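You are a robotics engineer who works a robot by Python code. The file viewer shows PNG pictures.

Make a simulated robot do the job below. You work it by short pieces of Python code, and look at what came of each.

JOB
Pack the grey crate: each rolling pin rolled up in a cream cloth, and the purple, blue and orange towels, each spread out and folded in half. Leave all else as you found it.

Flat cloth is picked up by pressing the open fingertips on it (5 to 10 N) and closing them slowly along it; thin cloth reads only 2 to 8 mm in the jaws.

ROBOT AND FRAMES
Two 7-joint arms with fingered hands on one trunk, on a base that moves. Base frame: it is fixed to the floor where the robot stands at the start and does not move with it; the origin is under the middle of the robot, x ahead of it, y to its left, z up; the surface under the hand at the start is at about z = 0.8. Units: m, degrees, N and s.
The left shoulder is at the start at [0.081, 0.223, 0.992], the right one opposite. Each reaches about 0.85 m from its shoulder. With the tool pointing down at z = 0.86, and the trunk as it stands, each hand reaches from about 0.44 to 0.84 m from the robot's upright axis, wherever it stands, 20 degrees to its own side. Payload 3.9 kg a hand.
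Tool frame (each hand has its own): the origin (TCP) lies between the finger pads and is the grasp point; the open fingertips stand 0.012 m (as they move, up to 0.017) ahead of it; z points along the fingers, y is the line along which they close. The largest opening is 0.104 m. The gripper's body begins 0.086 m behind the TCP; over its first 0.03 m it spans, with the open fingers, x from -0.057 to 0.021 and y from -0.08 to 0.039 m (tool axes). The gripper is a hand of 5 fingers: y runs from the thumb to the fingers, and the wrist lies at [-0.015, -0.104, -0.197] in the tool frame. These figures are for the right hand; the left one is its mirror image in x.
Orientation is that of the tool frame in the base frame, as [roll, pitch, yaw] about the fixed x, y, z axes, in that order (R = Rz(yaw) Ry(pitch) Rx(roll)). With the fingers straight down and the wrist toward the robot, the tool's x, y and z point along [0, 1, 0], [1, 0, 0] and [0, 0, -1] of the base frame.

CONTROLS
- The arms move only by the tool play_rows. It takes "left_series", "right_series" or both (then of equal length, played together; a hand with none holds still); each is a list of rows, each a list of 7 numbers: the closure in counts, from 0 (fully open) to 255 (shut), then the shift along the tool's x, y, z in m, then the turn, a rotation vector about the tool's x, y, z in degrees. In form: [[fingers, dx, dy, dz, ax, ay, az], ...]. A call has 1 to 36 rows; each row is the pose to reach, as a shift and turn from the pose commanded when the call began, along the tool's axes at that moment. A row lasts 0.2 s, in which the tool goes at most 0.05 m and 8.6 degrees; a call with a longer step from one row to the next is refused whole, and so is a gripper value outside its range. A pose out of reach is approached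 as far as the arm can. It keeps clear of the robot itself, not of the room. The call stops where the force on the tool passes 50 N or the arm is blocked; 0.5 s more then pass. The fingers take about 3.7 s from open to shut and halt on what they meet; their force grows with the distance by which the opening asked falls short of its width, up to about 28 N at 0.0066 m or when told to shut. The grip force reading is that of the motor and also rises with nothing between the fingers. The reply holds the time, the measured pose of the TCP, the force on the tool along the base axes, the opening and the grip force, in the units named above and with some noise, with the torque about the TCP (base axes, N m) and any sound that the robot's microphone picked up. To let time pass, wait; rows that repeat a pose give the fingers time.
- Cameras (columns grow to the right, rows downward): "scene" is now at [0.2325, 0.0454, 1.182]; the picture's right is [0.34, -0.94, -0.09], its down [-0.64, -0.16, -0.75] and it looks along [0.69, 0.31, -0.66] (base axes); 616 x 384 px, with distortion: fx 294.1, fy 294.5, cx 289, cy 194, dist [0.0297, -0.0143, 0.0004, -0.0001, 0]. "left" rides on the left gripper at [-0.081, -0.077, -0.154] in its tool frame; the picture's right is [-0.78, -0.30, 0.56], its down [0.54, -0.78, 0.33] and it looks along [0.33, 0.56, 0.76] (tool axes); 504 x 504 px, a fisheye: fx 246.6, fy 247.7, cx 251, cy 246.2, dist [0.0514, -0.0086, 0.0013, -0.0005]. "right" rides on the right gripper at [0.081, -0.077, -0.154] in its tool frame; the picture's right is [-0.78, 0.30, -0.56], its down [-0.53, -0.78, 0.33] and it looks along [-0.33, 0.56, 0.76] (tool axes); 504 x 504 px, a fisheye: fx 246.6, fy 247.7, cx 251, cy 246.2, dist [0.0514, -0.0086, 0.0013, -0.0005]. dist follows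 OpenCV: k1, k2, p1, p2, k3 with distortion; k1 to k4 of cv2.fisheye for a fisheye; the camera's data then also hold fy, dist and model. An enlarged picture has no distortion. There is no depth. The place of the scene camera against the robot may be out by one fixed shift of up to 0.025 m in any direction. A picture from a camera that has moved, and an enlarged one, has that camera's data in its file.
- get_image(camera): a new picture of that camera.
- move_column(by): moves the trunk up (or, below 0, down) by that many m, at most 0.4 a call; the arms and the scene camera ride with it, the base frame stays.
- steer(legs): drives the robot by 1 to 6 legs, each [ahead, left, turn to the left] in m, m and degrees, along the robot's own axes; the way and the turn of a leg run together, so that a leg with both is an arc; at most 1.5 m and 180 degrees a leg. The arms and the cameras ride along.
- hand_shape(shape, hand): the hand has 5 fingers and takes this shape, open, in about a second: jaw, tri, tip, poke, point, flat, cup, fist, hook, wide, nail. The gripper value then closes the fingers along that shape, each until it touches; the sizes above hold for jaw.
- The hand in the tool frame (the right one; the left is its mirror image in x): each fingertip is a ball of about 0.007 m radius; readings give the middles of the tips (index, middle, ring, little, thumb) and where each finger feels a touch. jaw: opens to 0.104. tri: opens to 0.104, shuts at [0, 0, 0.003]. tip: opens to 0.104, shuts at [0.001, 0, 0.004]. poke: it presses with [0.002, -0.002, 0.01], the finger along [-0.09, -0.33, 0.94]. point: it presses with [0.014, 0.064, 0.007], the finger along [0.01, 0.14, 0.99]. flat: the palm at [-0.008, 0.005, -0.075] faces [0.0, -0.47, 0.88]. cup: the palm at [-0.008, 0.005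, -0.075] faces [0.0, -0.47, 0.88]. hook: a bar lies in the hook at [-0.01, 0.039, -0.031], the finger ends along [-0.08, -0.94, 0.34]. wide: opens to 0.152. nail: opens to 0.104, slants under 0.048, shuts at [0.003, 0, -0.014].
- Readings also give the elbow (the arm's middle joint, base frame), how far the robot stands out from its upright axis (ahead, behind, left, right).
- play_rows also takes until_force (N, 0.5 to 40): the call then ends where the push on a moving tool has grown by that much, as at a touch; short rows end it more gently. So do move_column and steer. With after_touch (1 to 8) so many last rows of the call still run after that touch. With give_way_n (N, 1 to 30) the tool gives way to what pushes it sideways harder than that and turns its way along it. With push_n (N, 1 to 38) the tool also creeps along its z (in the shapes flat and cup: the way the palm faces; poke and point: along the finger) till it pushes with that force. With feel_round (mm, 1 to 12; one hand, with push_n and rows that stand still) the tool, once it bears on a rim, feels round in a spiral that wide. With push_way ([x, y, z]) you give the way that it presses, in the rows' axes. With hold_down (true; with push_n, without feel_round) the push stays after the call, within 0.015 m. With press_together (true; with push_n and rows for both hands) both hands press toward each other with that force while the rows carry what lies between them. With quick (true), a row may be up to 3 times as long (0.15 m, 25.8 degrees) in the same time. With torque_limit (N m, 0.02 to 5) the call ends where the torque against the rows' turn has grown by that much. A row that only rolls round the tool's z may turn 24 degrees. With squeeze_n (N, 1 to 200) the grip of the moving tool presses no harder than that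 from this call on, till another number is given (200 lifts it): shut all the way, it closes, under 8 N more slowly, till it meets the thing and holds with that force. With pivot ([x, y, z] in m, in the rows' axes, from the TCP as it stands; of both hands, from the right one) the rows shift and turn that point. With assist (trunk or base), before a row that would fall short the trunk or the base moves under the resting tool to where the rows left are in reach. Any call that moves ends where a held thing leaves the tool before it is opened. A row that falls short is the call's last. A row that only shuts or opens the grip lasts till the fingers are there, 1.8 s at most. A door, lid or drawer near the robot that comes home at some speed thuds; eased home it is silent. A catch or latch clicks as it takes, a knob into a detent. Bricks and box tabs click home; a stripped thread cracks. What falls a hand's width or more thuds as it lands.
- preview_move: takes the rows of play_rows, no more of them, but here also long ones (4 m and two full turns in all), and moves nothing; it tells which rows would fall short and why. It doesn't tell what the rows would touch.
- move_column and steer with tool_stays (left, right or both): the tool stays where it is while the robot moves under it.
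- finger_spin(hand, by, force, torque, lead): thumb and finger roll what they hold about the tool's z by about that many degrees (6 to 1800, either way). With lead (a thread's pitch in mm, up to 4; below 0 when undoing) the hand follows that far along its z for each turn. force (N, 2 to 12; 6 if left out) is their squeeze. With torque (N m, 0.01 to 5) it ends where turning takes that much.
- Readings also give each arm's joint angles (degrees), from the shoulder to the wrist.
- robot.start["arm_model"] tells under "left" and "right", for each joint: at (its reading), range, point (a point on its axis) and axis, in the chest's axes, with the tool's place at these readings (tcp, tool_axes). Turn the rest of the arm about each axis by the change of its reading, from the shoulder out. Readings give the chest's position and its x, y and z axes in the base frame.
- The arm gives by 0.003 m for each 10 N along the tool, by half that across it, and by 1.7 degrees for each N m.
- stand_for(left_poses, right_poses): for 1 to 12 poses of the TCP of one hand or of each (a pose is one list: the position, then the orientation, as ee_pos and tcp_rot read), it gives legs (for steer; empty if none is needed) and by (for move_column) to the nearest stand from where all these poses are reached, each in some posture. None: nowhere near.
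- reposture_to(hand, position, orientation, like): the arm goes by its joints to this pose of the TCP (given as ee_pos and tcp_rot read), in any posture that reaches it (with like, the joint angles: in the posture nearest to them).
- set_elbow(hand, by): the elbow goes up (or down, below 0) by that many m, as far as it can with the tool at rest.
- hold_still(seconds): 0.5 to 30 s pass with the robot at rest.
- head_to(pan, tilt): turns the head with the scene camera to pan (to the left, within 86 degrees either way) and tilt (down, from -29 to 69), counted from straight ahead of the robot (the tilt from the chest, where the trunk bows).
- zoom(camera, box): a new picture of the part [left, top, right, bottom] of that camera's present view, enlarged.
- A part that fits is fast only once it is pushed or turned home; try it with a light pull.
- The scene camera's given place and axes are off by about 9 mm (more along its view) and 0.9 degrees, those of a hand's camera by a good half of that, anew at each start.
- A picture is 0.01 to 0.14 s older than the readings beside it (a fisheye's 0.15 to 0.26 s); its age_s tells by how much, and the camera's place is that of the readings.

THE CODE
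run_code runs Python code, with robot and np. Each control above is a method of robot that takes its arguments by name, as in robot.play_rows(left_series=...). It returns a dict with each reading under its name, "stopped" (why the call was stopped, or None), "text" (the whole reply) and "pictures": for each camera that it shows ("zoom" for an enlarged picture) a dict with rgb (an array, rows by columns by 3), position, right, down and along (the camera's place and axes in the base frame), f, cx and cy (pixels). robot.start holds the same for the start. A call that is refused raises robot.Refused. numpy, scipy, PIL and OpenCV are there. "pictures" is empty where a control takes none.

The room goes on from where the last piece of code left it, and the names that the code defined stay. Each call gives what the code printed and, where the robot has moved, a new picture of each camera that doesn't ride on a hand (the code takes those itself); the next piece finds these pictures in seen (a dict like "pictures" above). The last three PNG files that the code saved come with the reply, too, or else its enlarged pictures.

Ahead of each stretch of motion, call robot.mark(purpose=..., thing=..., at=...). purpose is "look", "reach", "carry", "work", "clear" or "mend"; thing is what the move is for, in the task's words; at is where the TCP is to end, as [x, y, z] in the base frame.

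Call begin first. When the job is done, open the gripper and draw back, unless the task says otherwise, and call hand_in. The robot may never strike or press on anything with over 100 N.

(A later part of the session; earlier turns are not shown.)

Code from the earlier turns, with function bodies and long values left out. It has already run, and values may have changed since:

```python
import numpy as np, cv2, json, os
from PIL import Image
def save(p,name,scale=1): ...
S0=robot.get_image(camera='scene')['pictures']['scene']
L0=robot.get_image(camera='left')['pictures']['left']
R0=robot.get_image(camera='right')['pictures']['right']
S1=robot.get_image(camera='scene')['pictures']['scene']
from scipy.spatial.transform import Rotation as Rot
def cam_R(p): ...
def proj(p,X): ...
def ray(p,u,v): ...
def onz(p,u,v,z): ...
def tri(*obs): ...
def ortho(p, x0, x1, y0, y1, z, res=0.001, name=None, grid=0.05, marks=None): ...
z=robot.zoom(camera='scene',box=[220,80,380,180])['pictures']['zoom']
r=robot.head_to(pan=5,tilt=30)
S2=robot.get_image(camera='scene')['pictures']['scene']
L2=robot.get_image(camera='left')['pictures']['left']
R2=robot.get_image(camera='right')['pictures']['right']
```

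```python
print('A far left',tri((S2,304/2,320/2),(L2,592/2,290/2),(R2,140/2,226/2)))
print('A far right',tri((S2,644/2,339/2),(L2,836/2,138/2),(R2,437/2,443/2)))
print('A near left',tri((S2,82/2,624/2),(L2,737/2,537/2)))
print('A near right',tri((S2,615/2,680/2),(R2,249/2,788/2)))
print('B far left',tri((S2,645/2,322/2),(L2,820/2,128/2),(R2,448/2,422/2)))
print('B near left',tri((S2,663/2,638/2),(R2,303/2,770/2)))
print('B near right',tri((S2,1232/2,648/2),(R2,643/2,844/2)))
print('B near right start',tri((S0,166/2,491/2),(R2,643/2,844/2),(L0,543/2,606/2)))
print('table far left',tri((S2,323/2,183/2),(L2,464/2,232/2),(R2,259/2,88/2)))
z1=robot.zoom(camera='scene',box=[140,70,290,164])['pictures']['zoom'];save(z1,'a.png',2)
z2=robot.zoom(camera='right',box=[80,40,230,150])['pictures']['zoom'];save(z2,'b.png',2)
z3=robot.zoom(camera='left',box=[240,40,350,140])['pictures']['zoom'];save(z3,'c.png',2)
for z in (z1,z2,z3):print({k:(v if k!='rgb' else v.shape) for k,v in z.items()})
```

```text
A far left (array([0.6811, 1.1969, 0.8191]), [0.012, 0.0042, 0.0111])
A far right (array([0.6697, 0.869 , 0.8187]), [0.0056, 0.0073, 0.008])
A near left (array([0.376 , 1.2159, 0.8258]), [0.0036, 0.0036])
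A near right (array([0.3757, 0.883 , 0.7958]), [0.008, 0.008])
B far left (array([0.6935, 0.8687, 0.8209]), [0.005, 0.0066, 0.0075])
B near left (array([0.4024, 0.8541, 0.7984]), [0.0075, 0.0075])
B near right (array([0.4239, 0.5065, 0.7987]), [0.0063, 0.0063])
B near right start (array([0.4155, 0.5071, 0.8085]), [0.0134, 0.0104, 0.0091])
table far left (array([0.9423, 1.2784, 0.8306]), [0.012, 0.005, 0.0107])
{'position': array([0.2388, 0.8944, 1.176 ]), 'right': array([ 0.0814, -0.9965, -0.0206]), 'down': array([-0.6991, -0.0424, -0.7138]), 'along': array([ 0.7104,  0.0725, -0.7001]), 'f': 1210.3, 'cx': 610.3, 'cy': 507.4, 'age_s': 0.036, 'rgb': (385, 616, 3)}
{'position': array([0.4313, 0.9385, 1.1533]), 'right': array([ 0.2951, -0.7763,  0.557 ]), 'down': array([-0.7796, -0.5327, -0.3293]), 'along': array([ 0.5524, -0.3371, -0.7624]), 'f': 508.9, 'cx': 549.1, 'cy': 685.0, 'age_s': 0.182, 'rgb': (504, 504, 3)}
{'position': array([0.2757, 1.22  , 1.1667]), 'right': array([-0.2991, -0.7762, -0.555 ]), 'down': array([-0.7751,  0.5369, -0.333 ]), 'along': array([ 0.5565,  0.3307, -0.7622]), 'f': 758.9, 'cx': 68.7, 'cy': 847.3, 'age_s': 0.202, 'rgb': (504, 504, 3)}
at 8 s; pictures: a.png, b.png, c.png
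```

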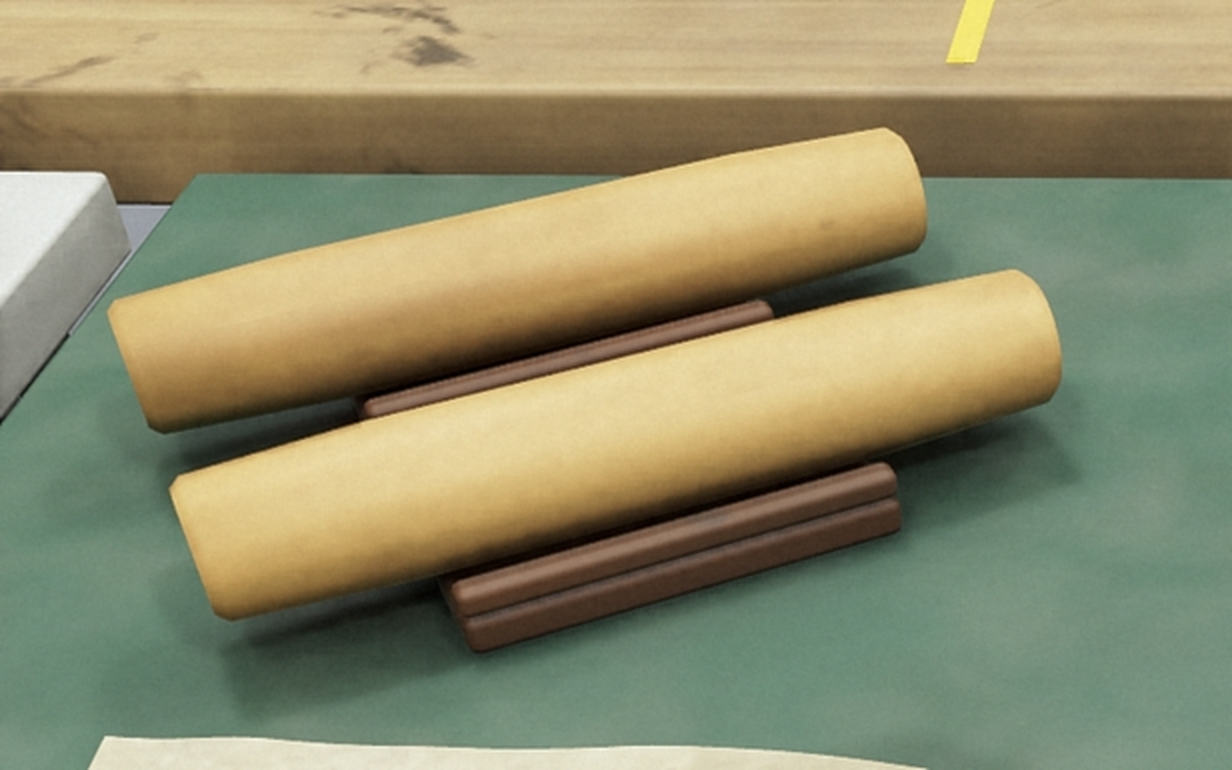

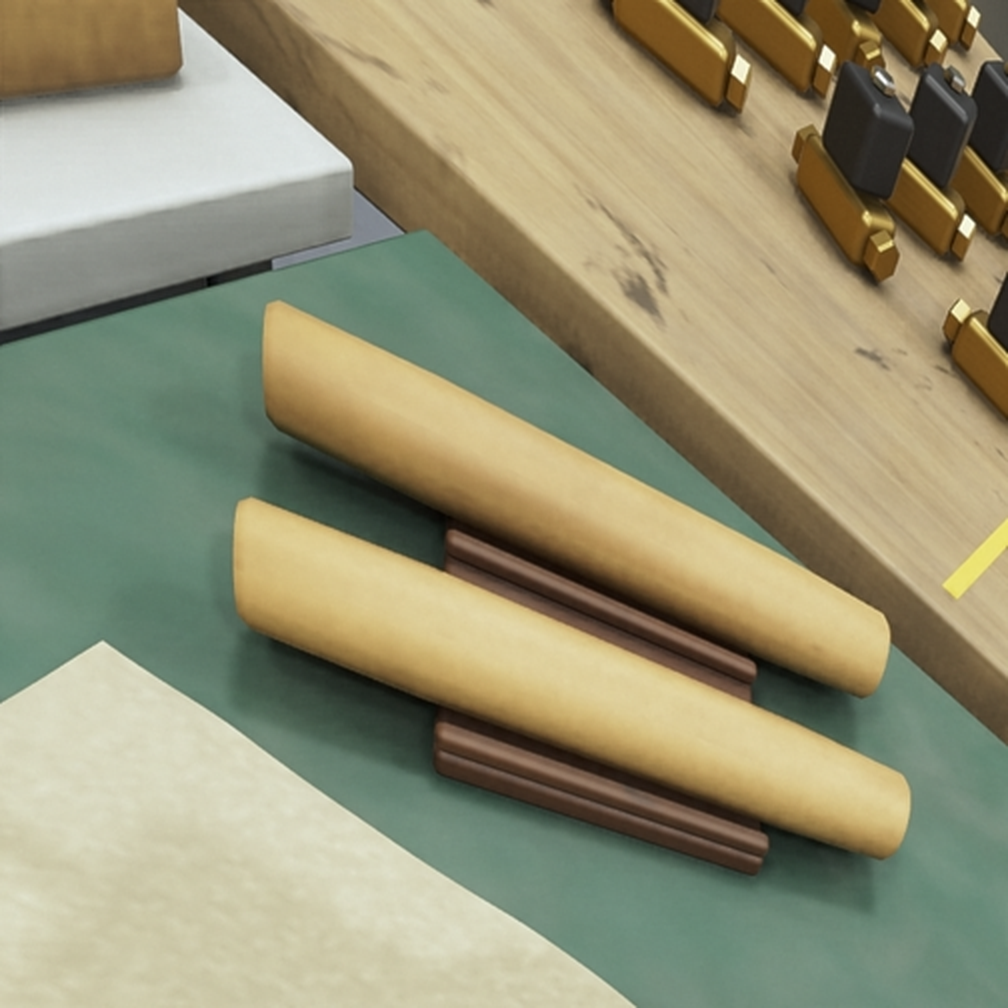

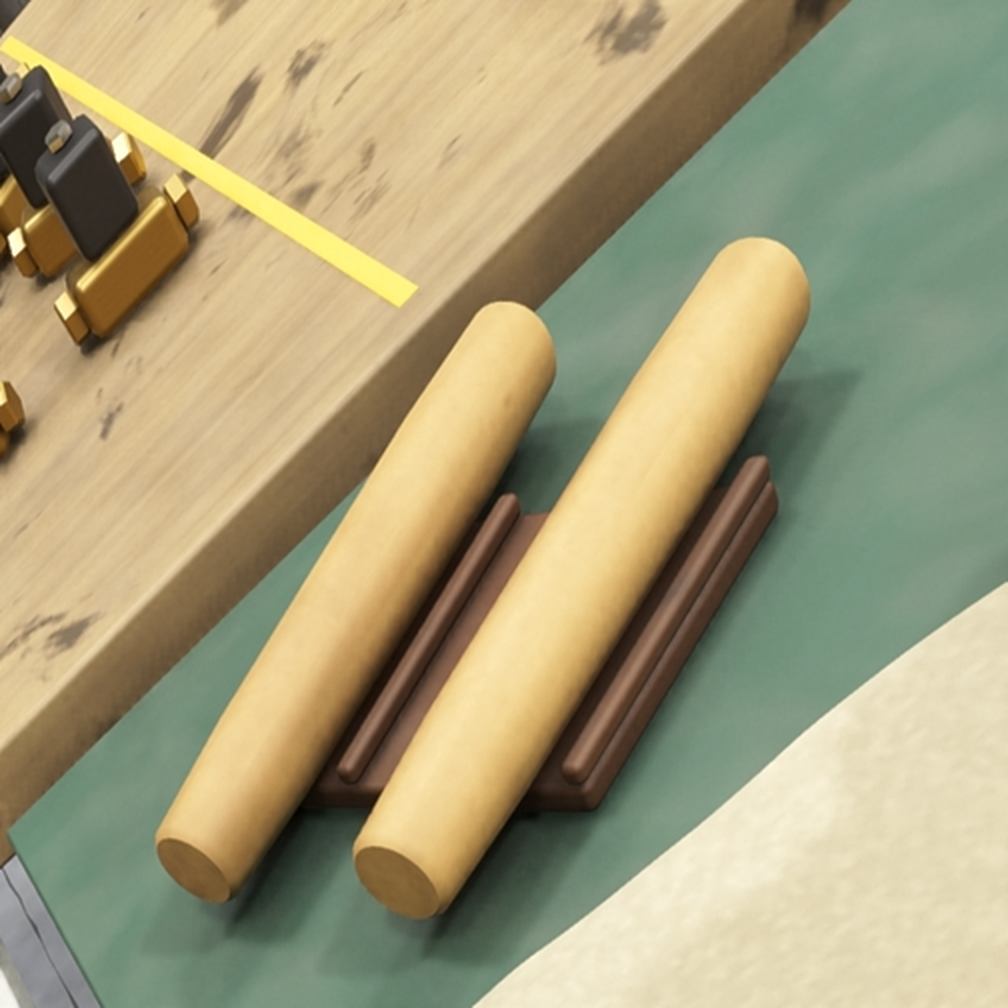

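```python
from scipy.optimize import least_squares
views={'S0':('scene',S0),'S1':('scene',S1),'S2':('scene',S2),'L0':('left',L0),'L2':('left',L2),'R0':('right',R0),'R2':('right',R2)}
def c2(u,v): return ((u+0.5)/2-0.5,(v+0.5)/2-0.5)
OBS={ # name:(on table?, {view:(u,v) in x2 pictures})
'AFL':(1,{'S2':(304,320),'L2':(592,290),'R2':(140,226)}),
'AFR':(1,{'S2':(644,339),'L2':(836,138),'R2':(437,443),'S0':(133,282)}),
'ANL':(1,{'S2':(82,624),'L2':(737,537),'S1':(417,331)}),
'ANR':(1,{'S2':(615,680),'R2':(249,788),'S1':(474,392),'L0':(303,766)}),
'BFL':(1,{'S2':(645,322),'L2':(820,128),'R2':(448,422),'S0':(150,272)}),
'BNL':(1,{'S2':(663,638),'R2':(303,770),'L0':(312,738)}),
'BNR':(1,{'R2':(643,844),'S0':(166,491),'S1':(646,495),'L0':(543,606)}),
'BFR':(1,{'S2':(1002,319),'S1':(845,367),'L0':(452,376)}),
'TFL':(1,{'S2':(323,183),'L2':(464,232),'R2':(259,88)}),
'TFR':(1,{'S0':(867,219),'R0':(548,277)}),
'Y1':(0,{'S2':(516,154),'L2':(574,114),'R2':(440,163),'S0':(227,156),'S1':(735,220),'L0':(231,431)}),
'Y2':(0,{'S2':(238,152),'L2':(385,272),'R2':(215,27)}),
'Y3':(0,{'S2':(1172,154),'S0':(695,180),'L0':(564,121),'R0':(432,153)}),
'Y1f':(0,{'S2':(555,21),'L2':(468,72),'R2':(545,85)}),
'CNL':(0,{'S0':(162,463),'S1':(680,480),'L0':(631,537)}),
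'CFL':(0,{'S0':(420,221),'S1':(947,308),'L0':(478,259),'R0':(106,81)}),
'CFR':(0,{'S0':(858,254),'L0':(794,43),'R0':(518,348)}),
'CNR':(0,{'S0':(864,640),'R0':(327,825)}),
'CBL':(0,{'S0':(447,307),'S1':(943,405),'L0':(535,316),'R0':(104,181)}),
'CBR':(0,{'S0':(829,355),'L0':(812,124),'R0':(446,410)}),
}
def Rpy(r): return Rot.from_euler('xyz',r,degrees=True).as_matrix()
def tool2base(pos,rpy,p): return np.array(pos)+Rpy(rpy)@np.array(p)
KNOWN=[('S2',c2(678,359),tool2base([0.5048,0.8552,0.9995],[-179.8,0,89.7],[0,-0.0594,0.0019])),
       ('S0',c2(912,417),tool2base([0.5033,-0.0237,0.9997],[-179.9,0,90],[0,-0.0594,0.0019])),
       ('S1',c2(516,409),tool2base([0.3503,0.4208,1.0132],[-180,0.1,90],[-0.0002,-0.0583,0.0023])),
       ('S1',c2(664,342),tool2base([0.3503,0.4208,1.0132],[-180,0.1,90],[-0.0064,0.0581,0.0023])),
       ('L0',c2(565,738),tool2base([0.3506,0.4207,1.013],[-180,0.1,90],[-0.0002,-0.0583,0.0023])),
       ('L0',c2(483,459),tool2base([0.3506,0.4207,1.013],[-180,0.1,90],[-0.0064,0.0581,0.0023])),
       ('R0',c2(447,739),tool2base([0.5033,-0.0237,0.9997],[-179.9,0,90],[0,-0.0594,0.0019])),
       ('R0',c2(527,459),tool2base([0.5033,-0.0237,0.9997],[-179.9,0,90],[0.0065,0.0582,0.0029])),
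       ]
def corr(p,c):
    q=dict(p);R=cam_R(p)
    q['position']=np.array(p['position'])+R.T@c[:3]+(c[6:9] if len(c)>6 else 0)
    R2_=Rot.from_rotvec(c[3:6]).as_matrix()@R
    q['right'],q['down'],q['along']=R2_
    return q
def BA(ztab=None):
    names=list(OBS)
    X0=[tri(*[(views[v][1],*c2(*uv)) for v,uv in OBS[n][1].items()])[0] for n in names]
    def unpack(x): return {'scene':x[:9],'left':x[9:15],'right':x[15:21]},x[21],x[22:].reshape(-1,3)
    def res(x):
        C,zt,X=unpack(x);r=[]
        P={v:corr(p,C[c]) for v,(c,p) in views.items()}
        for n,Xi in zip(names,X):
            for v,uv in OBS[n][1].items(): r+=list((proj(P[v],Xi)[0]-c2(*uv))/0.7)
            if OBS[n][0]: r.append((Xi[2]-zt-0.001)/0.001)
        for v,uv,Xk in KNOWN: r+=list((proj(P[v],Xk)[0]-uv)/2.5)
        r+=list(C['scene'][:3]/0.007)+list(C['scene'][3:6]/0.011)+list(C['scene'][6:]/0.012)
        for c in ('left','right'): r+=list(C[c][:3]/0.004)+list(C[c][3:6]/0.007)
        if ztab: r.append((zt-ztab)/0.0005)
        return np.array(r)
    x0=np.concatenate([np.zeros(21),[0.81],np.ravel(X0)])
    s=least_squares(res,x0,loss='soft_l1',x_scale=0.01)
    C,zt,X=unpack(s.x)
    P={v:corr(p,C[c]) for v,(c,p) in views.items()}
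    for n,Xi in zip(names,X): print(n,Xi.round(4),{v:(proj(P[v],Xi)[0]-c2(*uv)).round(1).tolist() for v,uv in OBS[n][1].items()})
    for v,uv,Xk in KNOWN: print(v,(proj(P[v],Xk)[0]-uv).round(1))
    print('zt',zt,'cost',s.cost);print({k:v.round(4) for k,v in C.items()})
    return C,zt,dict(zip(names,X))
CAL,ZT,PTS=BA()
```

```text
AFL [0.7045 1.1999 0.8009] {'S2': [0.7, -0.3], 'L2': [0.1, 0.3], 'R2': [-0.5, -0.2]}
AFR [0.6892 0.8574 0.8007] {'S2': [0.1, 0.0], 'L2': [0.3, -0.3], 'R2': [-0.1, -0.4], 'S0': [-0.1, 0.1]}
ANL [0.3926 1.2191 0.8005] {'S2': [-0.1, -0.1], 'L2': [0.2, -0.0], 'S1': [-0.1, -0.4]}
ANR [0.3779 0.8775 0.8008] {'S2': [0.0, 0.1], 'R2': [-0.2, 0.2], 'S1': [0.1, -0.2], 'L0': [-0.1, -1.0]}
BFL [0.716  0.8564 0.8008] {'S2': [0.0, -0.3], 'L2': [0.4, 0.4], 'R2': [0.1, -0.2], 'S0': [-0.1, -0.1]}
BNL [0.404  0.8486 0.8011] {'S2': [-0.0, 0.1], 'R2': [0.0, -0.2], 'L0': [0.1, -0.0]}
BNR [0.421  0.5057 0.8012] {'R2': [-0.1, -0.3], 'S0': [-0.2, 0.1], 'S1': [0.2, 0.2], 'L0': [0.1, 0.1]}
BFR [0.7318 0.5142 0.8012] {'S2': [-0.1, 0.2], 'S1': [0.3, -0.3], 'L0': [0.2, 0.3]}
TFL [0.9985 1.2927 0.8012] {'S2': [0.5, 0.1], 'L2': [-0.1, 1.1], 'R2': [0.1, -0.1]}
TFR [ 1.0211 -0.0526  0.8008] {'S0': [-0.2, -0.8], 'R0': [-0.1, 0.7]}
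Y1 [1.0604 1.0347 0.8185] {'S2': [-0.1, -0.3], 'L2': [0.2, 0.7], 'R2': [0.4, 0.1], 'S0': [0.1, 0.0], 'S1': [0.1, -0.0], 'L0': [-0.4, 0.3]}
Y2 [1.0607 1.4394 0.8154] {'S2': [-0.4, 0.0], 'L2': [-0.1, -0.1], 'R2': [0.3, 0.5]}
Y3 [1.0654 0.1754 0.8193] {'S2': [0.0, -0.1], 'S0': [-0.3, 0.1], 'L0': [-0.3, -0.2], 'R0': [0.1, 0.6]}
Y1f [1.7453 1.0457 0.8133] {'S2': [0.2, 0.5], 'L2': [-0.1, -0.3], 'R2': [-0.0, -0.6]}
CNL [0.3876 0.3905 0.9101] {'S0': [0.0, -0.1], 'S1': [-0.3, 0.2], 'L0': [-0.0, -0.1]}
CFL [0.7174 0.3935 0.9127] {'S0': [0.0, 0.2], 'S1': [0.2, 0.6], 'L0': [-0.6, -0.3], 'R0': [-0.2, -0.1]}
CFR [ 0.724  -0.0202  0.9121] {'S0': [-0.2, 0.3], 'L0': [-0.4, -0.5], 'R0': [0.1, 0.2]}
CNR [ 0.3902 -0.0237  0.913 ] {'S0': [0.1, -0.0], 'R0': [-0.1, -0.0]}
CBL [0.7178 0.3894 0.8071] {'S0': [0.7, 0.3], 'S1': [0.0, -0.7], 'L0': [-0.0, 0.2], 'R0': [-0.3, 0.1]}
CBR [ 0.7208 -0.0162  0.8077] {'S0': [-0.8, 0.1], 'L0': [0.2, 0.1], 'R0': [1.2, 0.0]}
S2 [ 0.5 -1.6]
S0 [ 0.3 -0.7]
S1 [-0.7  1.1]
S1 [-1.7  0.2]
L0 [-0.5 -2.3]
L0 [1.  2.4]
R0 [ 0.5 -1. ]
R0 [-1.1  1.3]
zt 0.799916004255505 cost 18.830577358408362
{'scene': array([-0.0006, -0.0003,  0.0002,  0.011 , -0.0065, -0.0099,  0.0132,
       -0.0132, -0.006 ]), 'left': array([-0.0033, -0.0008,  0.0018,  0.0004,  0.0062,  0.0055]), 'right': array([ 0.0002,  0.0019,  0.0014,  0.0047, -0.0015, -0.0121])}
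at 8 s; pictures: none, as the robot has not moved
```

```python
def shot(cam): return corr(robot.get_image(camera=cam)['pictures'][cam],CAL[cam])
def zshot(cam,box): return corr(robot.zoom(camera=cam,box=[int(b) for b in box])['pictures']['zoom'],CAL[cam])
Z1=corr(z1,CAL['scene']);Z2=corr(z2,CAL['right']);Z3=corr(z3,CAL['left'])
# silhouettes of the pins: fit axis and radius
def fitpin(sil,ends,x0):
    def res(x):
        c=x[:3];a=np.array([np.cos(x[3]),np.sin(x[3]),0]);r=[]
        for p,pts in sil:
            for u,v in pts:
                w=ray(p,*c2(u,v));n=np.cross(w,a);n/=np.linalg.norm(n)
                r.append(abs((c-p['position'])@n)-x[4])
        for p,(u,v),s in ends:
            r+=list((proj(p,c+s*a*x[5])[0]-c2(u,v))*0.0002)
        return r
    s=least_squares(res,x0);print(s.x.round(4),np.degrees(s.x[3]),np.round(s.fun,4));return s.x
pn=fitpin([(Z1,[(420,404),(760,320),(480,568),(850,462)]),(Z2,[(440,571),(740,703),(440,707),(740,812)]),(Z3,[(550,513),(460,660),(700,505),(580,707)])],[(Z3,(397,882),1),(Z1,(205,548),1),(Z1,(1022,338),-1),(Z2,(885,812),-1)],[0.8,1.1,0.83,1.9,0.02,0.12])
pf=fitpin([(Z1,[(360,236),(680,164),(380,389),(740,299)]),(Z2,[(480,397),(740,537),(440,513),(750,648)]),(Z3,[(370,470),(270,635),(480,505),(340,745)])],[(Z3,(193,869),1),(Z1,(140,365),1),(Z1,(890,190),-1),(Z2,(868,653),-1)],[0.87,1.1,0.83,1.9,0.02,0.12])
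print('rack',tri((Z1,*c2(478,652)),(Z2,*c2(438,772)),(Z3,*c2(598,808))),tri((Z1,*c2(900,530)),(Z2,*c2(758,873)),(Z3,*c2(778,515))))
print('rail',tri((Z1,*c2(460,586)),(Z2,*c2(442,728)),(Z3,*c2(575,768))))
def tiles(cam,box,nx,ny):
    out=[];w=(box[2]-box[0])/nx;h=(box[3]-box[1])/ny
    for i in range(nx):
        for j in range(ny):
            out.append(zshot(cam,[max(0,box[0]+i*w-4),max(0,box[1]+j*h-3),min(616 if cam=='scene' else 504,box[0]+(i+1)*w+4),min(384 if cam=='scene' else 504,box[1]+(j+1)*h+3)]))
    return out
S2c=corr(S2,CAL['scene'])
ortho(S2c,0.3,1.1,0.2,1.4,0.8,0.001,'a.png',0.05)
save(zshot('scene',[340,55,440,150]),'b.png',2)
save(zshot('scene',[460,70,600,150]),'c.png',2)
```

```text
[0.8011 1.0842 0.8273 2.1007 0.0207 0.1116] 120.36305917573107 [ 0.0009  0.0003  0.0009  0.      0.0004 -0.0015  0.0002 -0.0007 -0.0001
 -0.0001 -0.0007  0.0004  0.0002 -0.0001 -0.      0.0004 -0.     -0.0003
 -0.0001  0.0002]
[0.8889 1.1358 0.8268 2.1046 0.0205 0.1118] 120.5824894972541 [ 0.0004 -0.0004 -0.0001  0.0003  0.001  -0.0014  0.0001 -0.0013  0.0002
  0.0001 -0.0004  0.0015  0.0002 -0.0001  0.      0.0005  0.0001 -0.0003
 -0.0003 -0.0002]
rack (array([0.7438, 1.1166, 0.7992]), [0.0003, 0.0007, 0.0004]) (array([0.8073, 1.0167, 0.7961]), [0.0009, 0.0017, 0.0015])
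rail (array([0.7464, 1.1178, 0.8167]), [0.0007, 0.0008, 0.0014])
at 8 s; pictures: a.png, b.png, c.png
```

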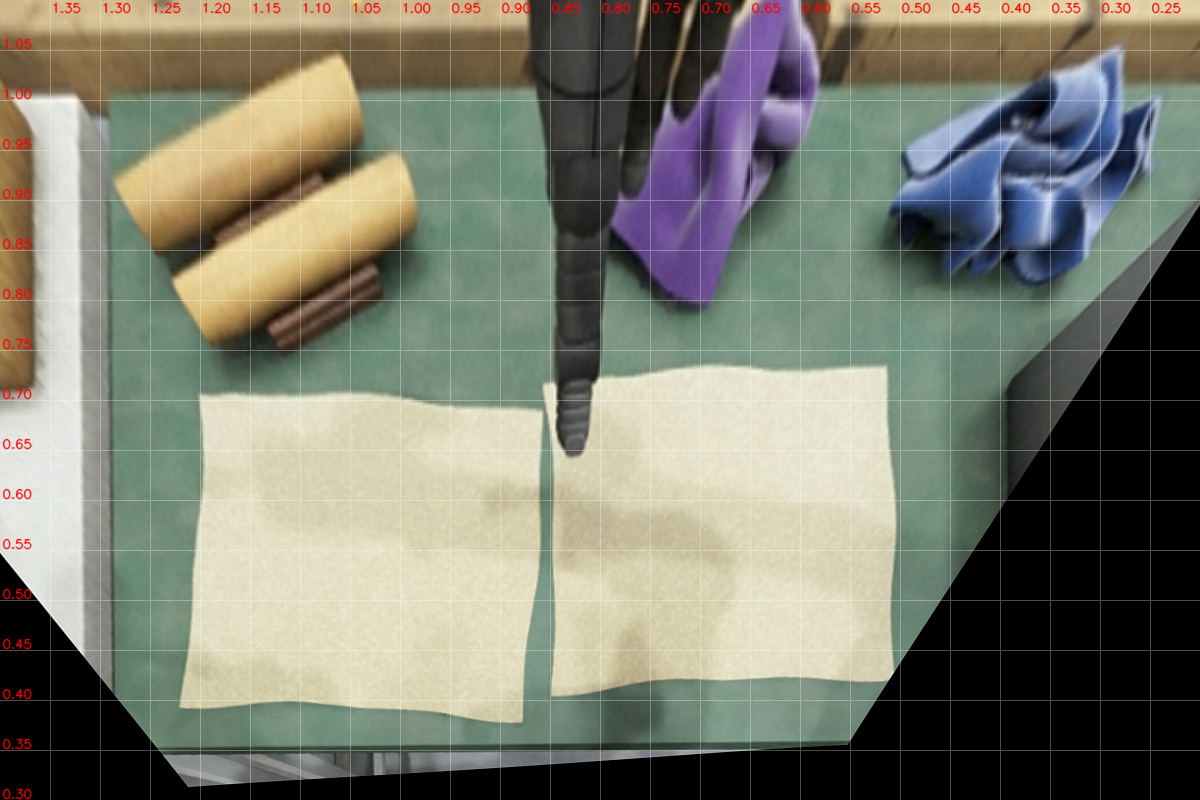

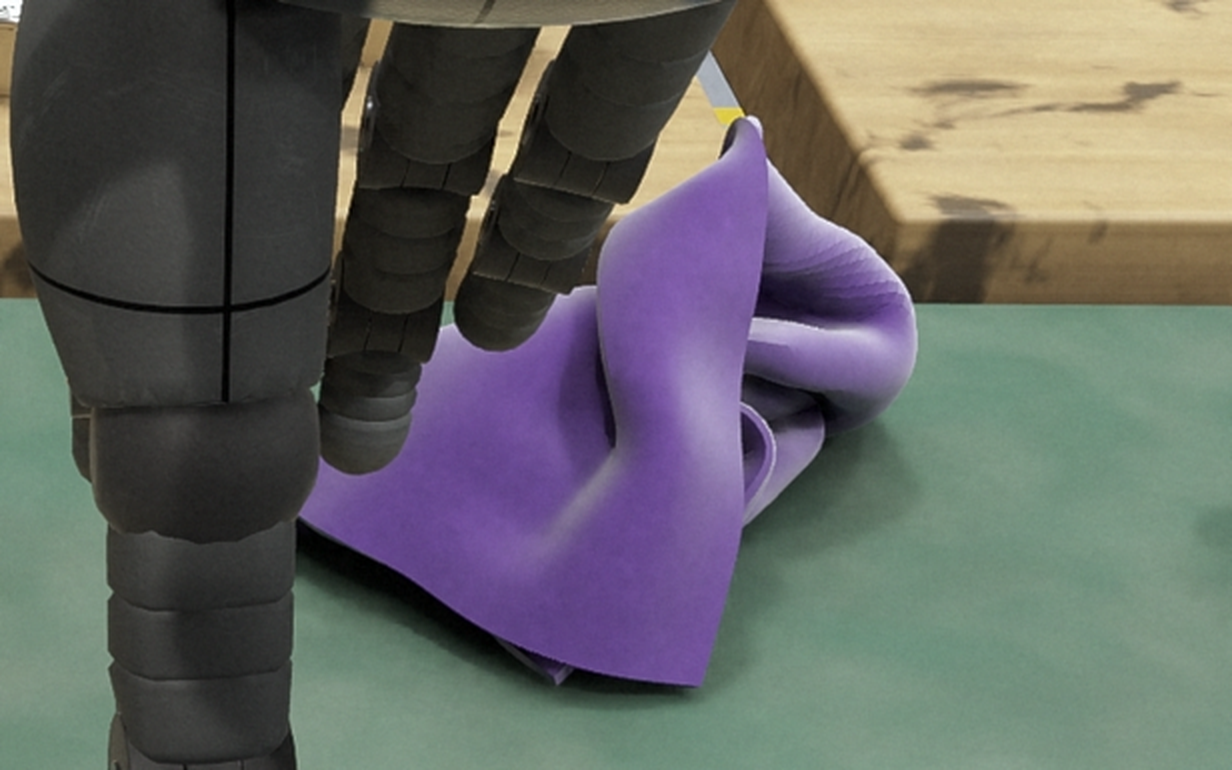

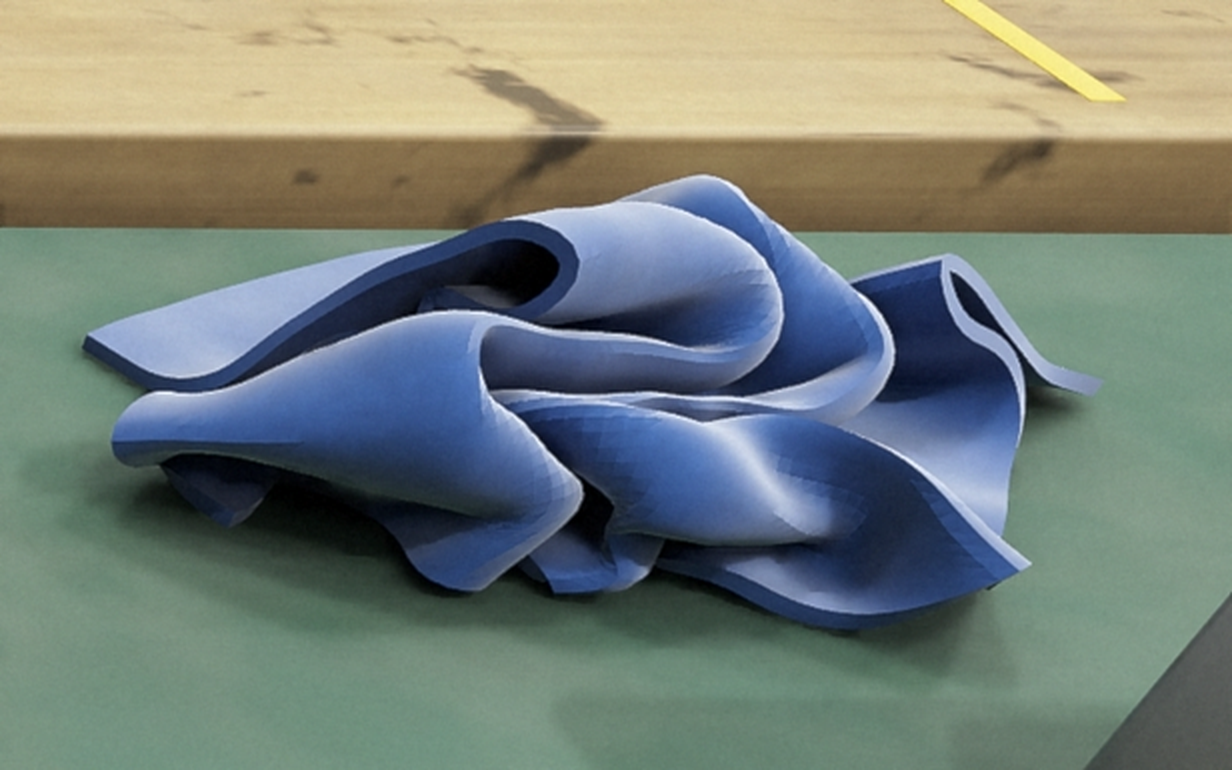

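```python
ST=dict(r)
AM=robot.start['arm_model']
def fk(h,q):
    m=AM[h];R=np.eye(3);t=np.zeros(3);pts=[];axs=[]
    for i in range(7):
        a=np.array(m['axis'][i]);a=a/np.linalg.norm(a);p=np.array(m['point'][i])
        pts.append(R@p+t);axs.append(R@a)
        Ri=Rot.from_rotvec(a*np.radians(q[i]-m['at'][i])).as_matrix()
        t=R@(p-Ri@p)+t;R=R@Ri
    return R@np.array(m['tcp'])+t,R@np.array(m['tool_axes']).T,np.array(pts),np.array(axs)
def chest(st=None):
    st=st or ST
    return np.array(st['chest position']),np.array(st['chest axes']).T
def ik(h,pos,R,q0=None,ch=None,it=60):
    cp,cR=ch if ch is not None else chest()
    p=cR.T@(np.array(pos)-cp);Rt=cR.T@R
    rg=np.array(AM[h]['range']);q=np.array(q0 if q0 is not None else ST[h+'_joint angles'],float)
    mid=rg.mean(1);hw=(rg[:,1]-rg[:,0])/2
    for k in range(it):
        x,Rx,pts,axs=fk(h,q)
        e=np.concatenate([p-x,0.3*Rot.from_matrix(Rt@Rx.T).as_rotvec()])
        J=np.vstack([np.cross(axs,x-pts).T,0.3*axs.T])
        Ji=J.T@np.linalg.inv(J@J.T+1e-4*np.eye(6))
        u=(q-mid)/hw
        dq=Ji@e+(np.eye(7)-Ji@J)@(-0.15*u**5)*(1 if k<it-8 else 0)
        dq*=min(1,0.3/max(np.abs(dq).max(),1e-9))
        q=np.clip(q+np.degrees(dq),rg[:,0]+2,rg[:,1]-2)
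    return q,float(np.linalg.norm(e)),cp+cR@pts[3]
for h in ('left','right'):
    x,R,pts,axs=fk(h,ST[h+'_joint angles']);cp,cR=chest();print(cp+cR@x,ST[h+'_ee_pos'])
print(robot.stand_for(left_poses=[[0.889,1.136,0.838,180,0,120.5]],right_poses=[[0.801,1.084,0.838,180,0,120.5]])['text'])
print(robot.stand_for(left_poses=[[0.889,1.136,0.838,180,0,120.5],[0.801,1.084,0.838,180,0,120.5]])['text'])
print(robot.stand_for(left_poses=[[0.889,1.136,0.838,180,0,120.5],[0.801,1.084,0.838,180,0,120.5],[0.5,1.04,0.83,180,0,90]])['text'])
print(robot.stand_for(left_poses=[[0.40,1.14,0.81,180,0,90],[0.7,1.14,0.85,180,0,90]],right_poses=[[0.40,0.95,0.81,180,0,90],[0.7,0.95,0.85,180,0,90]])['text'])
save(zshot('right',[0,340,170,504]),'a.png',2)
save(zshot('left',[380,230,504,450]),'b.png',2)
```

```text
[0.35276354 1.29979325 1.01551307] [0.3541, 1.3017, 1.0132]
[0.50304339 0.85519144 1.00106635] [0.5048, 0.8564, 0.9995]
legs: [[0.225, 0.075, 0.0]]
by: 0.0
legs: [[0.225, 0.0, 0.0]]
by: 0.0
legs: [[0.375, -0.225, 0.0]]
by: 0.2
legs: [[0.15, 0.075, 0.0]]
by: 0.2
at 8 s; pictures: scene, a.png, b.png
```

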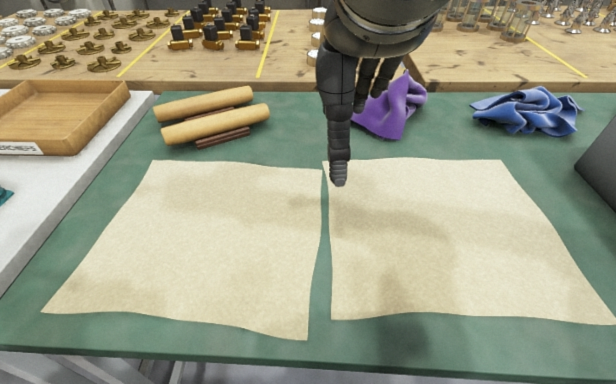

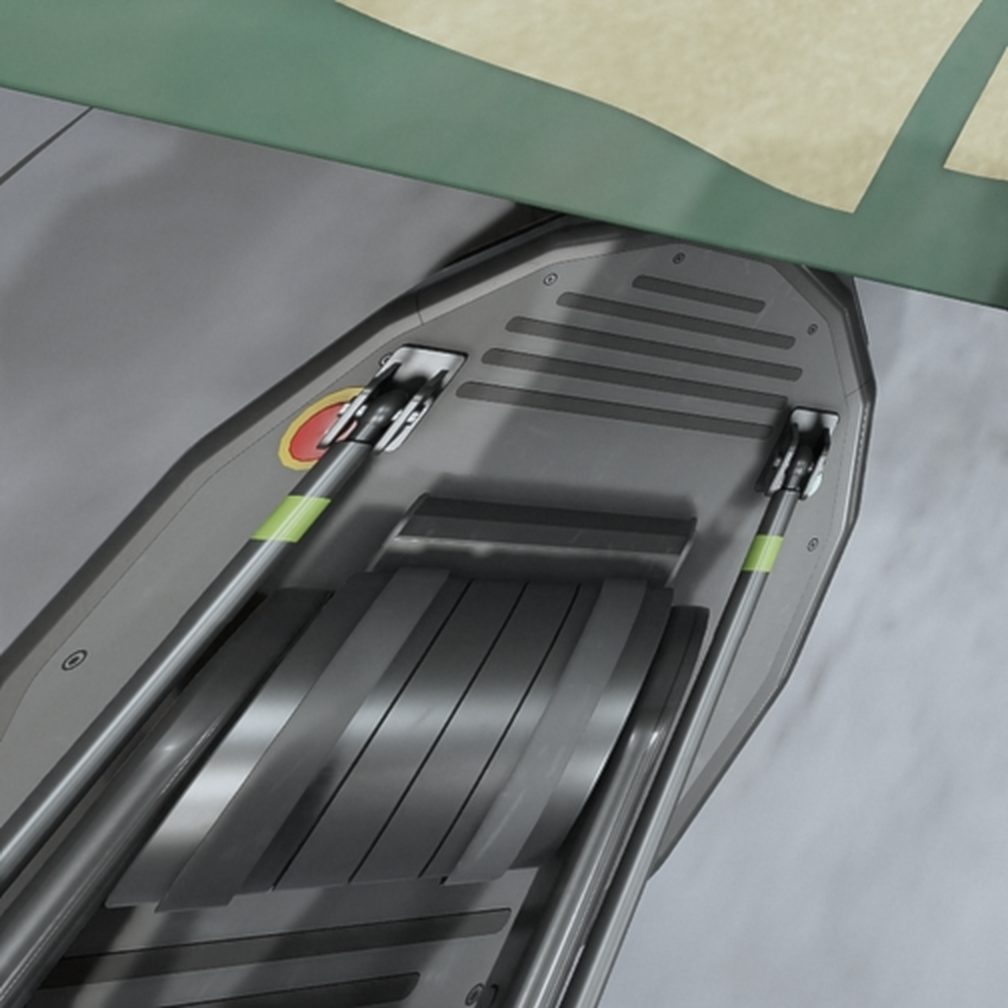

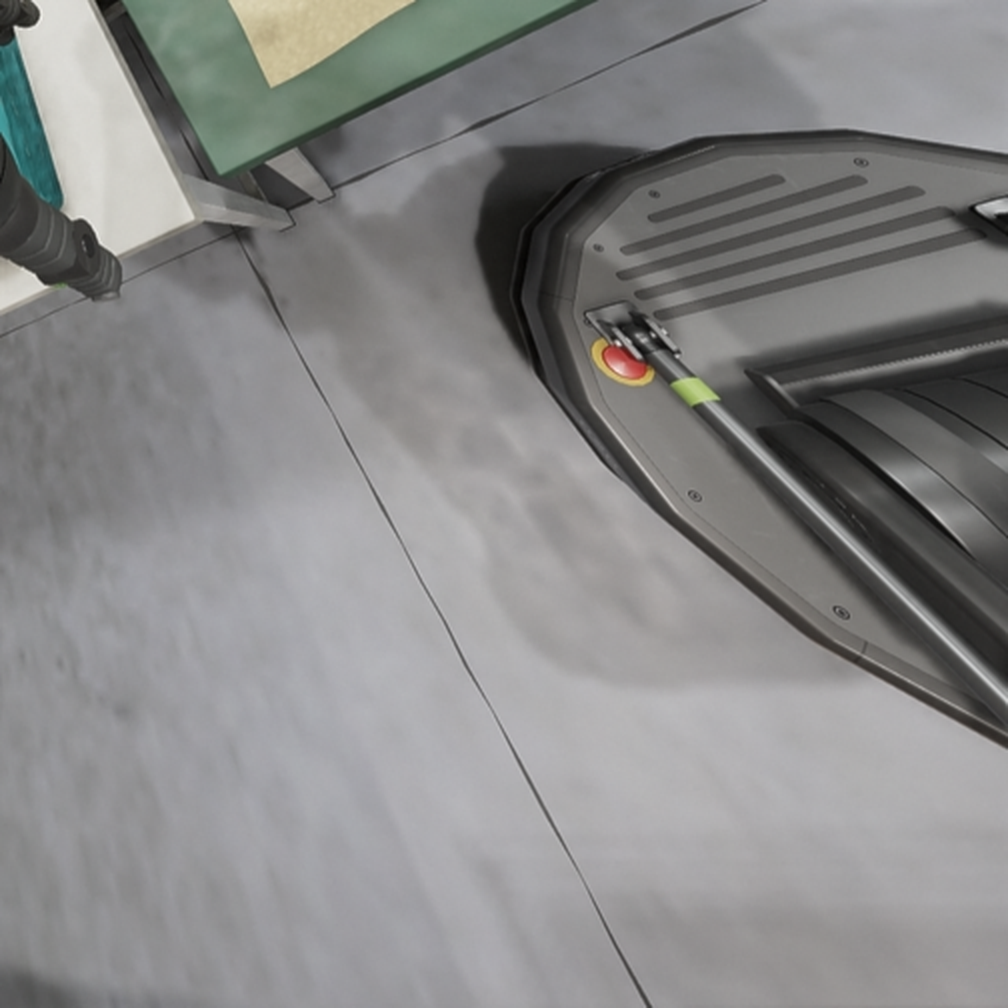

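```python
from scipy.spatial.transform import Slerp
from scipy.interpolate import PchipInterpolator
GR={'left':0,'right':0}
def upd(r):
    for k,v in r.items():
        if k not in('pictures',): ST[k]=v
    return r
def pose(h): return np.array(ST[h+'_ee_pos'],float),Rpy(ST[h+'_tcp_rot'])
def TR(yaw=90,pitch=0,roll=0):
    # tool down; pitch>0: fingers point forward (along tool y); roll>0: fingers lean toward tool +x
    return Rpy([180,0,yaw])@Rot.from_euler('x',-pitch,degrees=True).as_matrix()@Rot.from_euler('y',roll,degrees=True).as_matrix()
def rel(p0,R0,p,R,g):
    return [float(np.clip(g,0,255))]+[float(x) for x in R0.T@(np.array(p)-p0)]+[float(x) for x in np.degrees(Rot.from_matrix(R0.T@R).as_rotvec())]
def brief(r=None,hands=('left','right')):
    r=r or ST
    if r.get('stopped'): print('STOPPED:',r['stopped'])
    for l in r.get('text','').split('\n'):
        k=l.split(':')[0]
        if not any(k.endswith(s) for s in ('time','ee_pos','tcp_rot','ft_force','torque','finger_gap','grip_force','shape','fingertips','joint angles','elbow','(down, up)','heading','stands out','chest position','chest axes','tilt')): print('  >',l)
    for h in hands:
        print(h,ST[h+'_ee_pos'],ST[h+'_tcp_rot'],'F',ST[h+'_ft_force'],'gap',ST[h+'_finger_gap'],'gf',ST[h+'_grip_force'],'q',np.round(ST[h+'_joint angles']).astype(int).tolist())
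def preview(h,poses,shift=(0,0,0)):
    p0,R0=pose(h)
    rows=[rel(p0,R0,np.array(p)-np.array(shift),R,GR[h]) for p,R in poses]
    return robot.preview_move(**{h+'_series':rows})['text']
def path(wps,start,step=0.035,astep=6.5,smooth=True):
    """wps: list of (pos,R,grip[,n rows]) ; gives dense list of (pos,R,grip) through the waypoints"""
    P=[np.array(start[0],float)];Rs=[start[1]];G=[start[2]];T=[0.]
    for w in wps:
        p=np.array(w[0],float) if w[0] is not None else P[-1];R=w[1] if w[1] is not None else Rs[-1];g=w[2] if len(w)>2 and w[2] is not None else G[-1]
        d=np.linalg.norm(p-P[-1]);a=np.degrees(Rot.from_matrix(Rs[-1].T@R).magnitude())
        n=max(1,int(np.ceil(max(d/step,a/astep)-1e-6)))
        if len(w)>3: n=max(w[3],1)
        P.append(p);Rs.append(R);G.append(g);T.append(T[-1]+n)
    t=np.arange(1,T[-1]+1);T=np.array(T)
    lin=np.stack([np.interp(t,T,np.array(P)[:,i]) for i in range(3)],1)
    if smooth and len(P)>2:
        pp=0.5*PchipInterpolator(T,np.array(P))(t)+0.5*lin
    else: pp=lin
    RR=Slerp(T,Rot.from_matrix(np.array(Rs)))(t).as_matrix();gg=np.interp(t,T,G)
    return list(zip(pp,RR,gg))
CMD={}
def start_of(h):
    p,R=pose(h)
    if h in CMD: return CMD[h][0],CMD[h][1],GR[h]
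    return p,R,GR[h]
def play(seq,quiet=False,**kw):
    """seq: {hand: dense list}"""
    n=max(len(s) for s in seq.values())
    seq={h:list(s)+[s[-1]]*(n-len(s)) for h,s in seq.items()}
    nch=int(np.ceil(n/36));cuts=np.linspace(0,n,nch+1).round().astype(int)
    for a,b in zip(cuts[:-1],cuts[1:]):
        args={}
        for h,s in seq.items():
            p0,R0,_=start_of(h)
            args[h+'_series']=[[int(round(x[0]))]+x[1:] for x in (rel(p0,R0,*w) for w in s[a:b])]
        r=upd(robot.play_rows(**args,**kw))
        for h,s in seq.items():
            GR[h]=s[b-1][2];CMD.pop(h,None)
        if r['stopped']: break
    if not quiet:
        brief(r,tuple(seq))
        for h,s in seq.items():
            e=np.array(ST[h+'_ee_pos'])-s[-1][0]
            if np.linalg.norm(e)>0.002: print('   off',h,e.round(4))
    return r
def go(left=None,right=None,step=0.035,astep=6.5,smooth=True,sync=True,quiet=False,**kw):
    W={h:w for h,w in(('left',left),('right',right)) if w}
    if len(W)==2 and sync and len(left)==len(right):
        # same number of rows for matching legs
        ns={}
        for h,w in W.items():
            ns[h]=[len(path(w[:i+1],start_of(h),step,astep,False)) for i in range(len(w))];ns[h]=np.diff([0]+ns[h])
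        n=np.maximum(ns['left'],ns['right'])
        W={h:[(x[0],x[1],x[2] if len(x)>2 else None,int(k)) for x,k in zip(w,n)] for h,w in W.items()}
    return play({h:path(w,start_of(h),step,astep,smooth) for h,w in W.items()},quiet=quiet,**kw)
def gap2c(g): return 255*(1-g/0.104)
print(TR(90,20).round(2))
for sh in [(0.12,0.1,0),(0.16,0.1,0),(0.19,0.1,0)]:
    print(sh)
    print(preview('left',[((0.889,1.136,0.90),TR(120.5)),((0.889,1.136,0.838),TR(120.5))],sh))
    print(preview('right',[((0.801,1.084,0.90),TR(120.5)),((0.801,1.084,0.838),TR(120.5))],sh))
```

```text
[[ 0.    0.94  0.34]
 [ 1.   -0.   -0.  ]
 [ 0.    0.34 -0.94]]
(0.12, 0.1, 0)
left hand would fall short: row 1, 2 (row 1: joint 2 at its end (1 is at the shoulder); short by 0.109 m and 7.0 degrees; another posture of the arm reaches the last pose; with assist the robot looks for a place from which the rows are in reach)
left fingertips at the last pose, as now bent (base frame): [[0.821, 1.059, 0.837], [0.813, 1.074, 0.836], [0.806, 1.089, 0.84], [0.795, 1.101, 0.859], [0.717, 1.005, 0.837]]
every row is in reach
right fingertips at the last pose, as now bent (base frame): [[0.727, 1.018, 0.837], [0.737, 1.004, 0.836], [0.745, 0.989, 0.84], [0.751, 0.975, 0.859], [0.629, 0.953, 0.837]]
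(0.16, 0.1, 0)
left hand would fall short: row 1, 2 (row 1: joint 2 at its end (1 is at the shoulder); short by 0.08 m and 5.0 degrees; another posture of the arm reaches the last pose; with assist the robot looks for a place from which the rows are in reach)
left fingertips at the last pose, as now bent (base frame): [[0.781, 1.059, 0.837], [0.773, 1.074, 0.836], [0.766, 1.089, 0.84], [0.755, 1.101, 0.859], [0.677, 1.005, 0.837]]
every row is in reach
right fingertips at the last pose, as now bent (base frame): [[0.687, 1.018, 0.837], [0.697, 1.004, 0.836], [0.705, 0.989, 0.84], [0.711, 0.975, 0.859], [0.589, 0.953, 0.837]]
(0.19, 0.1, 0)
left hand would fall short: row 1, 2 (row 1: joint 2 at its end (1 is at the shoulder); short by 0.061 m and 4.0 degrees; another posture of the arm reaches the last pose; with assist the robot looks for a place from which the rows are in reach)
left fingertips at the last pose, as now bent (base frame): [[0.751, 1.059, 0.837], [0.743, 1.074, 0.836], [0.736, 1.089, 0.84], [0.725, 1.101, 0.859], [0.647, 1.005, 0.837]]
every row is in reach
right fingertips at the last pose, as now bent (base frame): [[0.657, 1.018, 0.837], [0.667, 1.003, 0.836], [0.675, 0.989, 0.84], [0.681, 0.975, 0.858], [0.559, 0.953, 0.837]]
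at 8 s; pictures: scene
```

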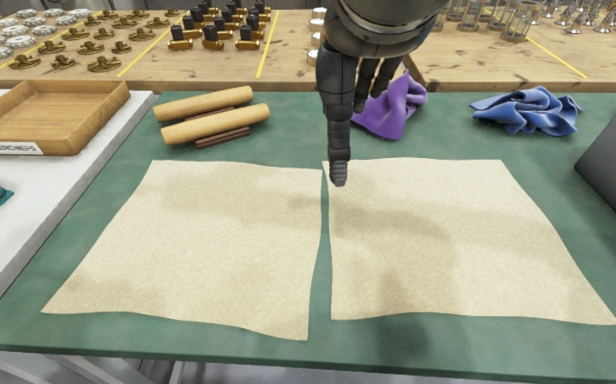

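```python
def chest_at(x,y,z,bow): return np.array([x,y,z]),Rot.from_euler('y',bow,degrees=True).as_matrix()
def ikm(h,pos,R,ch,seeds):
    out=[]
    for s in seeds:
        q,e,el=ik(h,pos,R,s,ch,it=80)
        rg=np.array(AM[h]['range']);m=np.minimum(q-rg[:,0],rg[:,1]-q).min()
        out.append((q.round().astype(int).tolist(),round(e,3),round(m),el.round(2).tolist()))
    return out
seeds=[[60,40,-40,90,-70,80,-90],[60,40,-40,90,110,-80,90]]
for ch in (chest_at(0.045,0,1.0,14.5),chest_at(0.02,0,1.2,8)):
    print('chest',ch[0])
    for pos,R in [((0.35,0.1,0.81),TR(90)),((0.45,0.1,0.81),TR(90)),((0.6,0.1,0.81),TR(90)),((0.45,0.0,0.81),TR(90)),((0.45,0.1,0.81),TR(45)),((0.45,0.1,0.81),TR(135)),((0.45,0.25,0.81),TR(0)),((0.45,0.1,1.05),TR(90)),((0.45,0.1,1.1),TR(90,60)),((0.70,0.15,0.838),TR(120.5))]:
        print(pos,Rot.from_matrix(R).as_euler('xyz',degrees=True).round(),*ikm('left',pos,R,ch,seeds),sep='\n    ')
```

```text
chest [0.045 0.    1.   ]
(0.35, 0.1, 0.81)
    [180.   0.  90.]
    ([126, 35, -105, 142, -116, 90, -62], 0.079, 2, [0.34, 0.4, 1.09])
    ([122, 36, -101, 142, 63, -94, 116], 0.078, 2, [0.35, 0.4, 1.07])
(0.45, 0.1, 0.81)
    [180.   0.  90.]
    ([118, 40, -100, 134, -121, 85, -83], 0.0, 10, [0.34, 0.41, 1.05])
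    ([112, 40, -95, 134, 58, -89, 95], 0.0, 10, [0.34, 0.42, 1.03])
(0.6, 0.1, 0.81)
    [180.   0.  90.]
    ([113, 34, -98, 102, -119, 73, -105], 0.0, 42, [0.36, 0.39, 1.03])
    ([102, 34, -84, 102, 55, -81, 70], 0.0, 34, [0.37, 0.39, 0.98])
(0.45, 0.0, 0.81)
    [180.   0.  90.]
    ([124, 18, -105, 123, -115, 83, -71], 0.0, 21, [0.38, 0.3, 1.09])
    ([118, 19, -99, 123, 62, -89, 107], 0.0, 21, [0.39, 0.31, 1.06])
(0.45, 0.1, 0.81)
    [180.   0.  45.]
    ([104, 53, -86, 129, -108, 62, -144], 0.0, 15, [0.29, 0.47, 0.99])
    ([88, 51, -67, 129, 69, -72, 32], 0.0, 15, [0.3, 0.46, 0.94])
(0.45, 0.1, 0.81)
    [180.   0. 135.]
    ([132, 20, -114, 123, -97, 94, -37], 0.0, 21, [0.36, 0.31, 1.13])
    ([129, 21, -111, 123, 81, -97, 143], 0.0, 18, [0.37, 0.32, 1.12])
(0.45, 0.25, 0.81)
    [180.   0.   0.]
    ([57, 42, -14, 105, -87, 108, -170], 0.293, 2, [0.26, 0.44, 0.82])
    ([74, 65, -48, 107, 111, -83, -51], 0.0, 32, [0.22, 0.51, 0.93])
(0.45, 0.1, 1.05)
    [180.   0.  90.]
    ([144, 37, -84, 113, -85, 96, -104], 0.0, 19, [0.29, 0.4, 1.17])
    ([143, 37, -83, 113, 94, -97, 76], 0.0, 18, [0.3, 0.4, 1.16])
(0.45, 0.1, 1.1)
    [120.   0.  90.]
    ([150, 38, -96, 142, -144, 104, -75], 0.047, 2, [0.27, 0.41, 1.18])
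    ([139, 38, -86, 142, 32, -109, 98], 0.046, 2, [0.3, 0.41, 1.15])
(0.7, 0.15, 0.838)
    [180.   0. 121.]
    ([117, 21, -103, 72, -113, 80, -96], 0.0, 35, [0.39, 0.32, 1.05])
    ([109, 22, -89, 72, 57, -87, 80], 0.0, 28, [0.39, 0.33, 1.01])
chest [0.02 0.   1.2 ]
(0.35, 0.1, 0.81)
    [180.   0.  90.]
    ([83, 33, -122, 134, -162, 87, -63], 0.005, 2, [0.33, 0.39, 1.11])
    ([39, 39, -75, 134, 3, -94, 79], 0.0, 10, [0.2, 0.41, 0.97])
(0.45, 0.1, 0.81)
    [180.   0.  90.]
    ([80, 36, -107, 118, -156, 75, -81], 0.0, 8, [0.32, 0.4, 1.1])
    ([53, 37, -76, 118, 16, -83, 77], 0.0, 26, [0.25, 0.4, 1.01])
(0.6, 0.1, 0.81)
    [180.   0.  90.]
    ([85, 27, -105, 86, -141, 57, -98], 0.0, 23, [0.35, 0.35, 1.12])
    ([63, 27, -73, 86, 27, -68, 62], 0.0, 47, [0.31, 0.35, 1.03])
(0.45, 0.0, 0.81)
    [180.   0.  90.]
    ([89, 15, -117, 109, -147, 77, -68], 0.0, 17, [0.37, 0.29, 1.14])
    ([60, 20, -85, 109, 17, -90, 85], 0.0, 25, [0.31, 0.32, 1.0])
(0.45, 0.1, 0.81)
    [180.   0.  45.]
    ([77, 47, -101, 113, -139, 41, -140], 0.0, 25, [0.28, 0.45, 1.11])
    ([46, 44, -62, 113, 43, -57, 17], 0.0, 31, [0.22, 0.44, 1.01])
(0.45, 0.1, 0.81)
    [180.   0. 135.]
    ([94, 16, -122, 108, -127, 90, -32], 0.0, 25, [0.38, 0.3, 1.16])
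    ([73, 23, -98, 108, 35, -106, 131], 0.0, 9, [0.34, 0.33, 1.06])
(0.45, 0.25, 0.81)
    [180.   0.   0.]
    ([45, 46, -41, 84, -89, 78, -170], 0.427, 2, [0.21, 0.45, 1.02])
    ([43, 53, -45, 92, 95, -72, -70], 0.0, 43, [0.19, 0.47, 1.03])
(0.45, 0.1, 1.05)
    [180.   0.  90.]
    ([116, 40, -99, 128, -114, 83, -88], 0.0, 16, [0.31, 0.41, 1.28])
    ([112, 40, -94, 128, 64, -87, 90], 0.0, 16, [0.31, 0.42, 1.26])
(0.45, 0.1, 1.1)
    [120.   0.  90.]
    ([139, -7, -145, 142, -156, 113, -10], 0.06, 2, [0.31, 0.17, 1.4])
    ([30, 26, -52, 142, -45, -80, 50], 0.046, 2, [0.18, 0.35, 0.92])
(0.7, 0.15, 0.838)
    [180.   0. 121.]
    ([89, 14, -108, 55, -125, 62, -91], 0.0, 37, [0.38, 0.28, 1.14])
    ([75, 14, -75, 55, 31, -73, 77], 0.0, 37, [0.36, 0.28, 1.07])
at 8 s; pictures: none, as the robot has not moved
```

```python
L2c=corr(L2,CAL['left']);R2c=corr(R2,CAL['right'])
b=tri((L2c,*c2(940,737)),(R2c,*c2(38,822)));print(b)
ortho(L2c,-0.3,0.7,0.4,1.6,b[0][2]-0.02,0.0015,'a.png',0.1)
ortho(L2c,-0.3,1.1,0.4,1.7,0.0,0.0015,'b.png',0.1)
ortho(R2c,-0.3,0.7,0.4,1.6,b[0][2]-0.02,0.0015,'c.png',0.1)
```

```text
(array([0.0854, 1.0754, 0.271 ]), [0.0017, 0.0017])
at 8 s; pictures: a.png, b.png, c.png
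```

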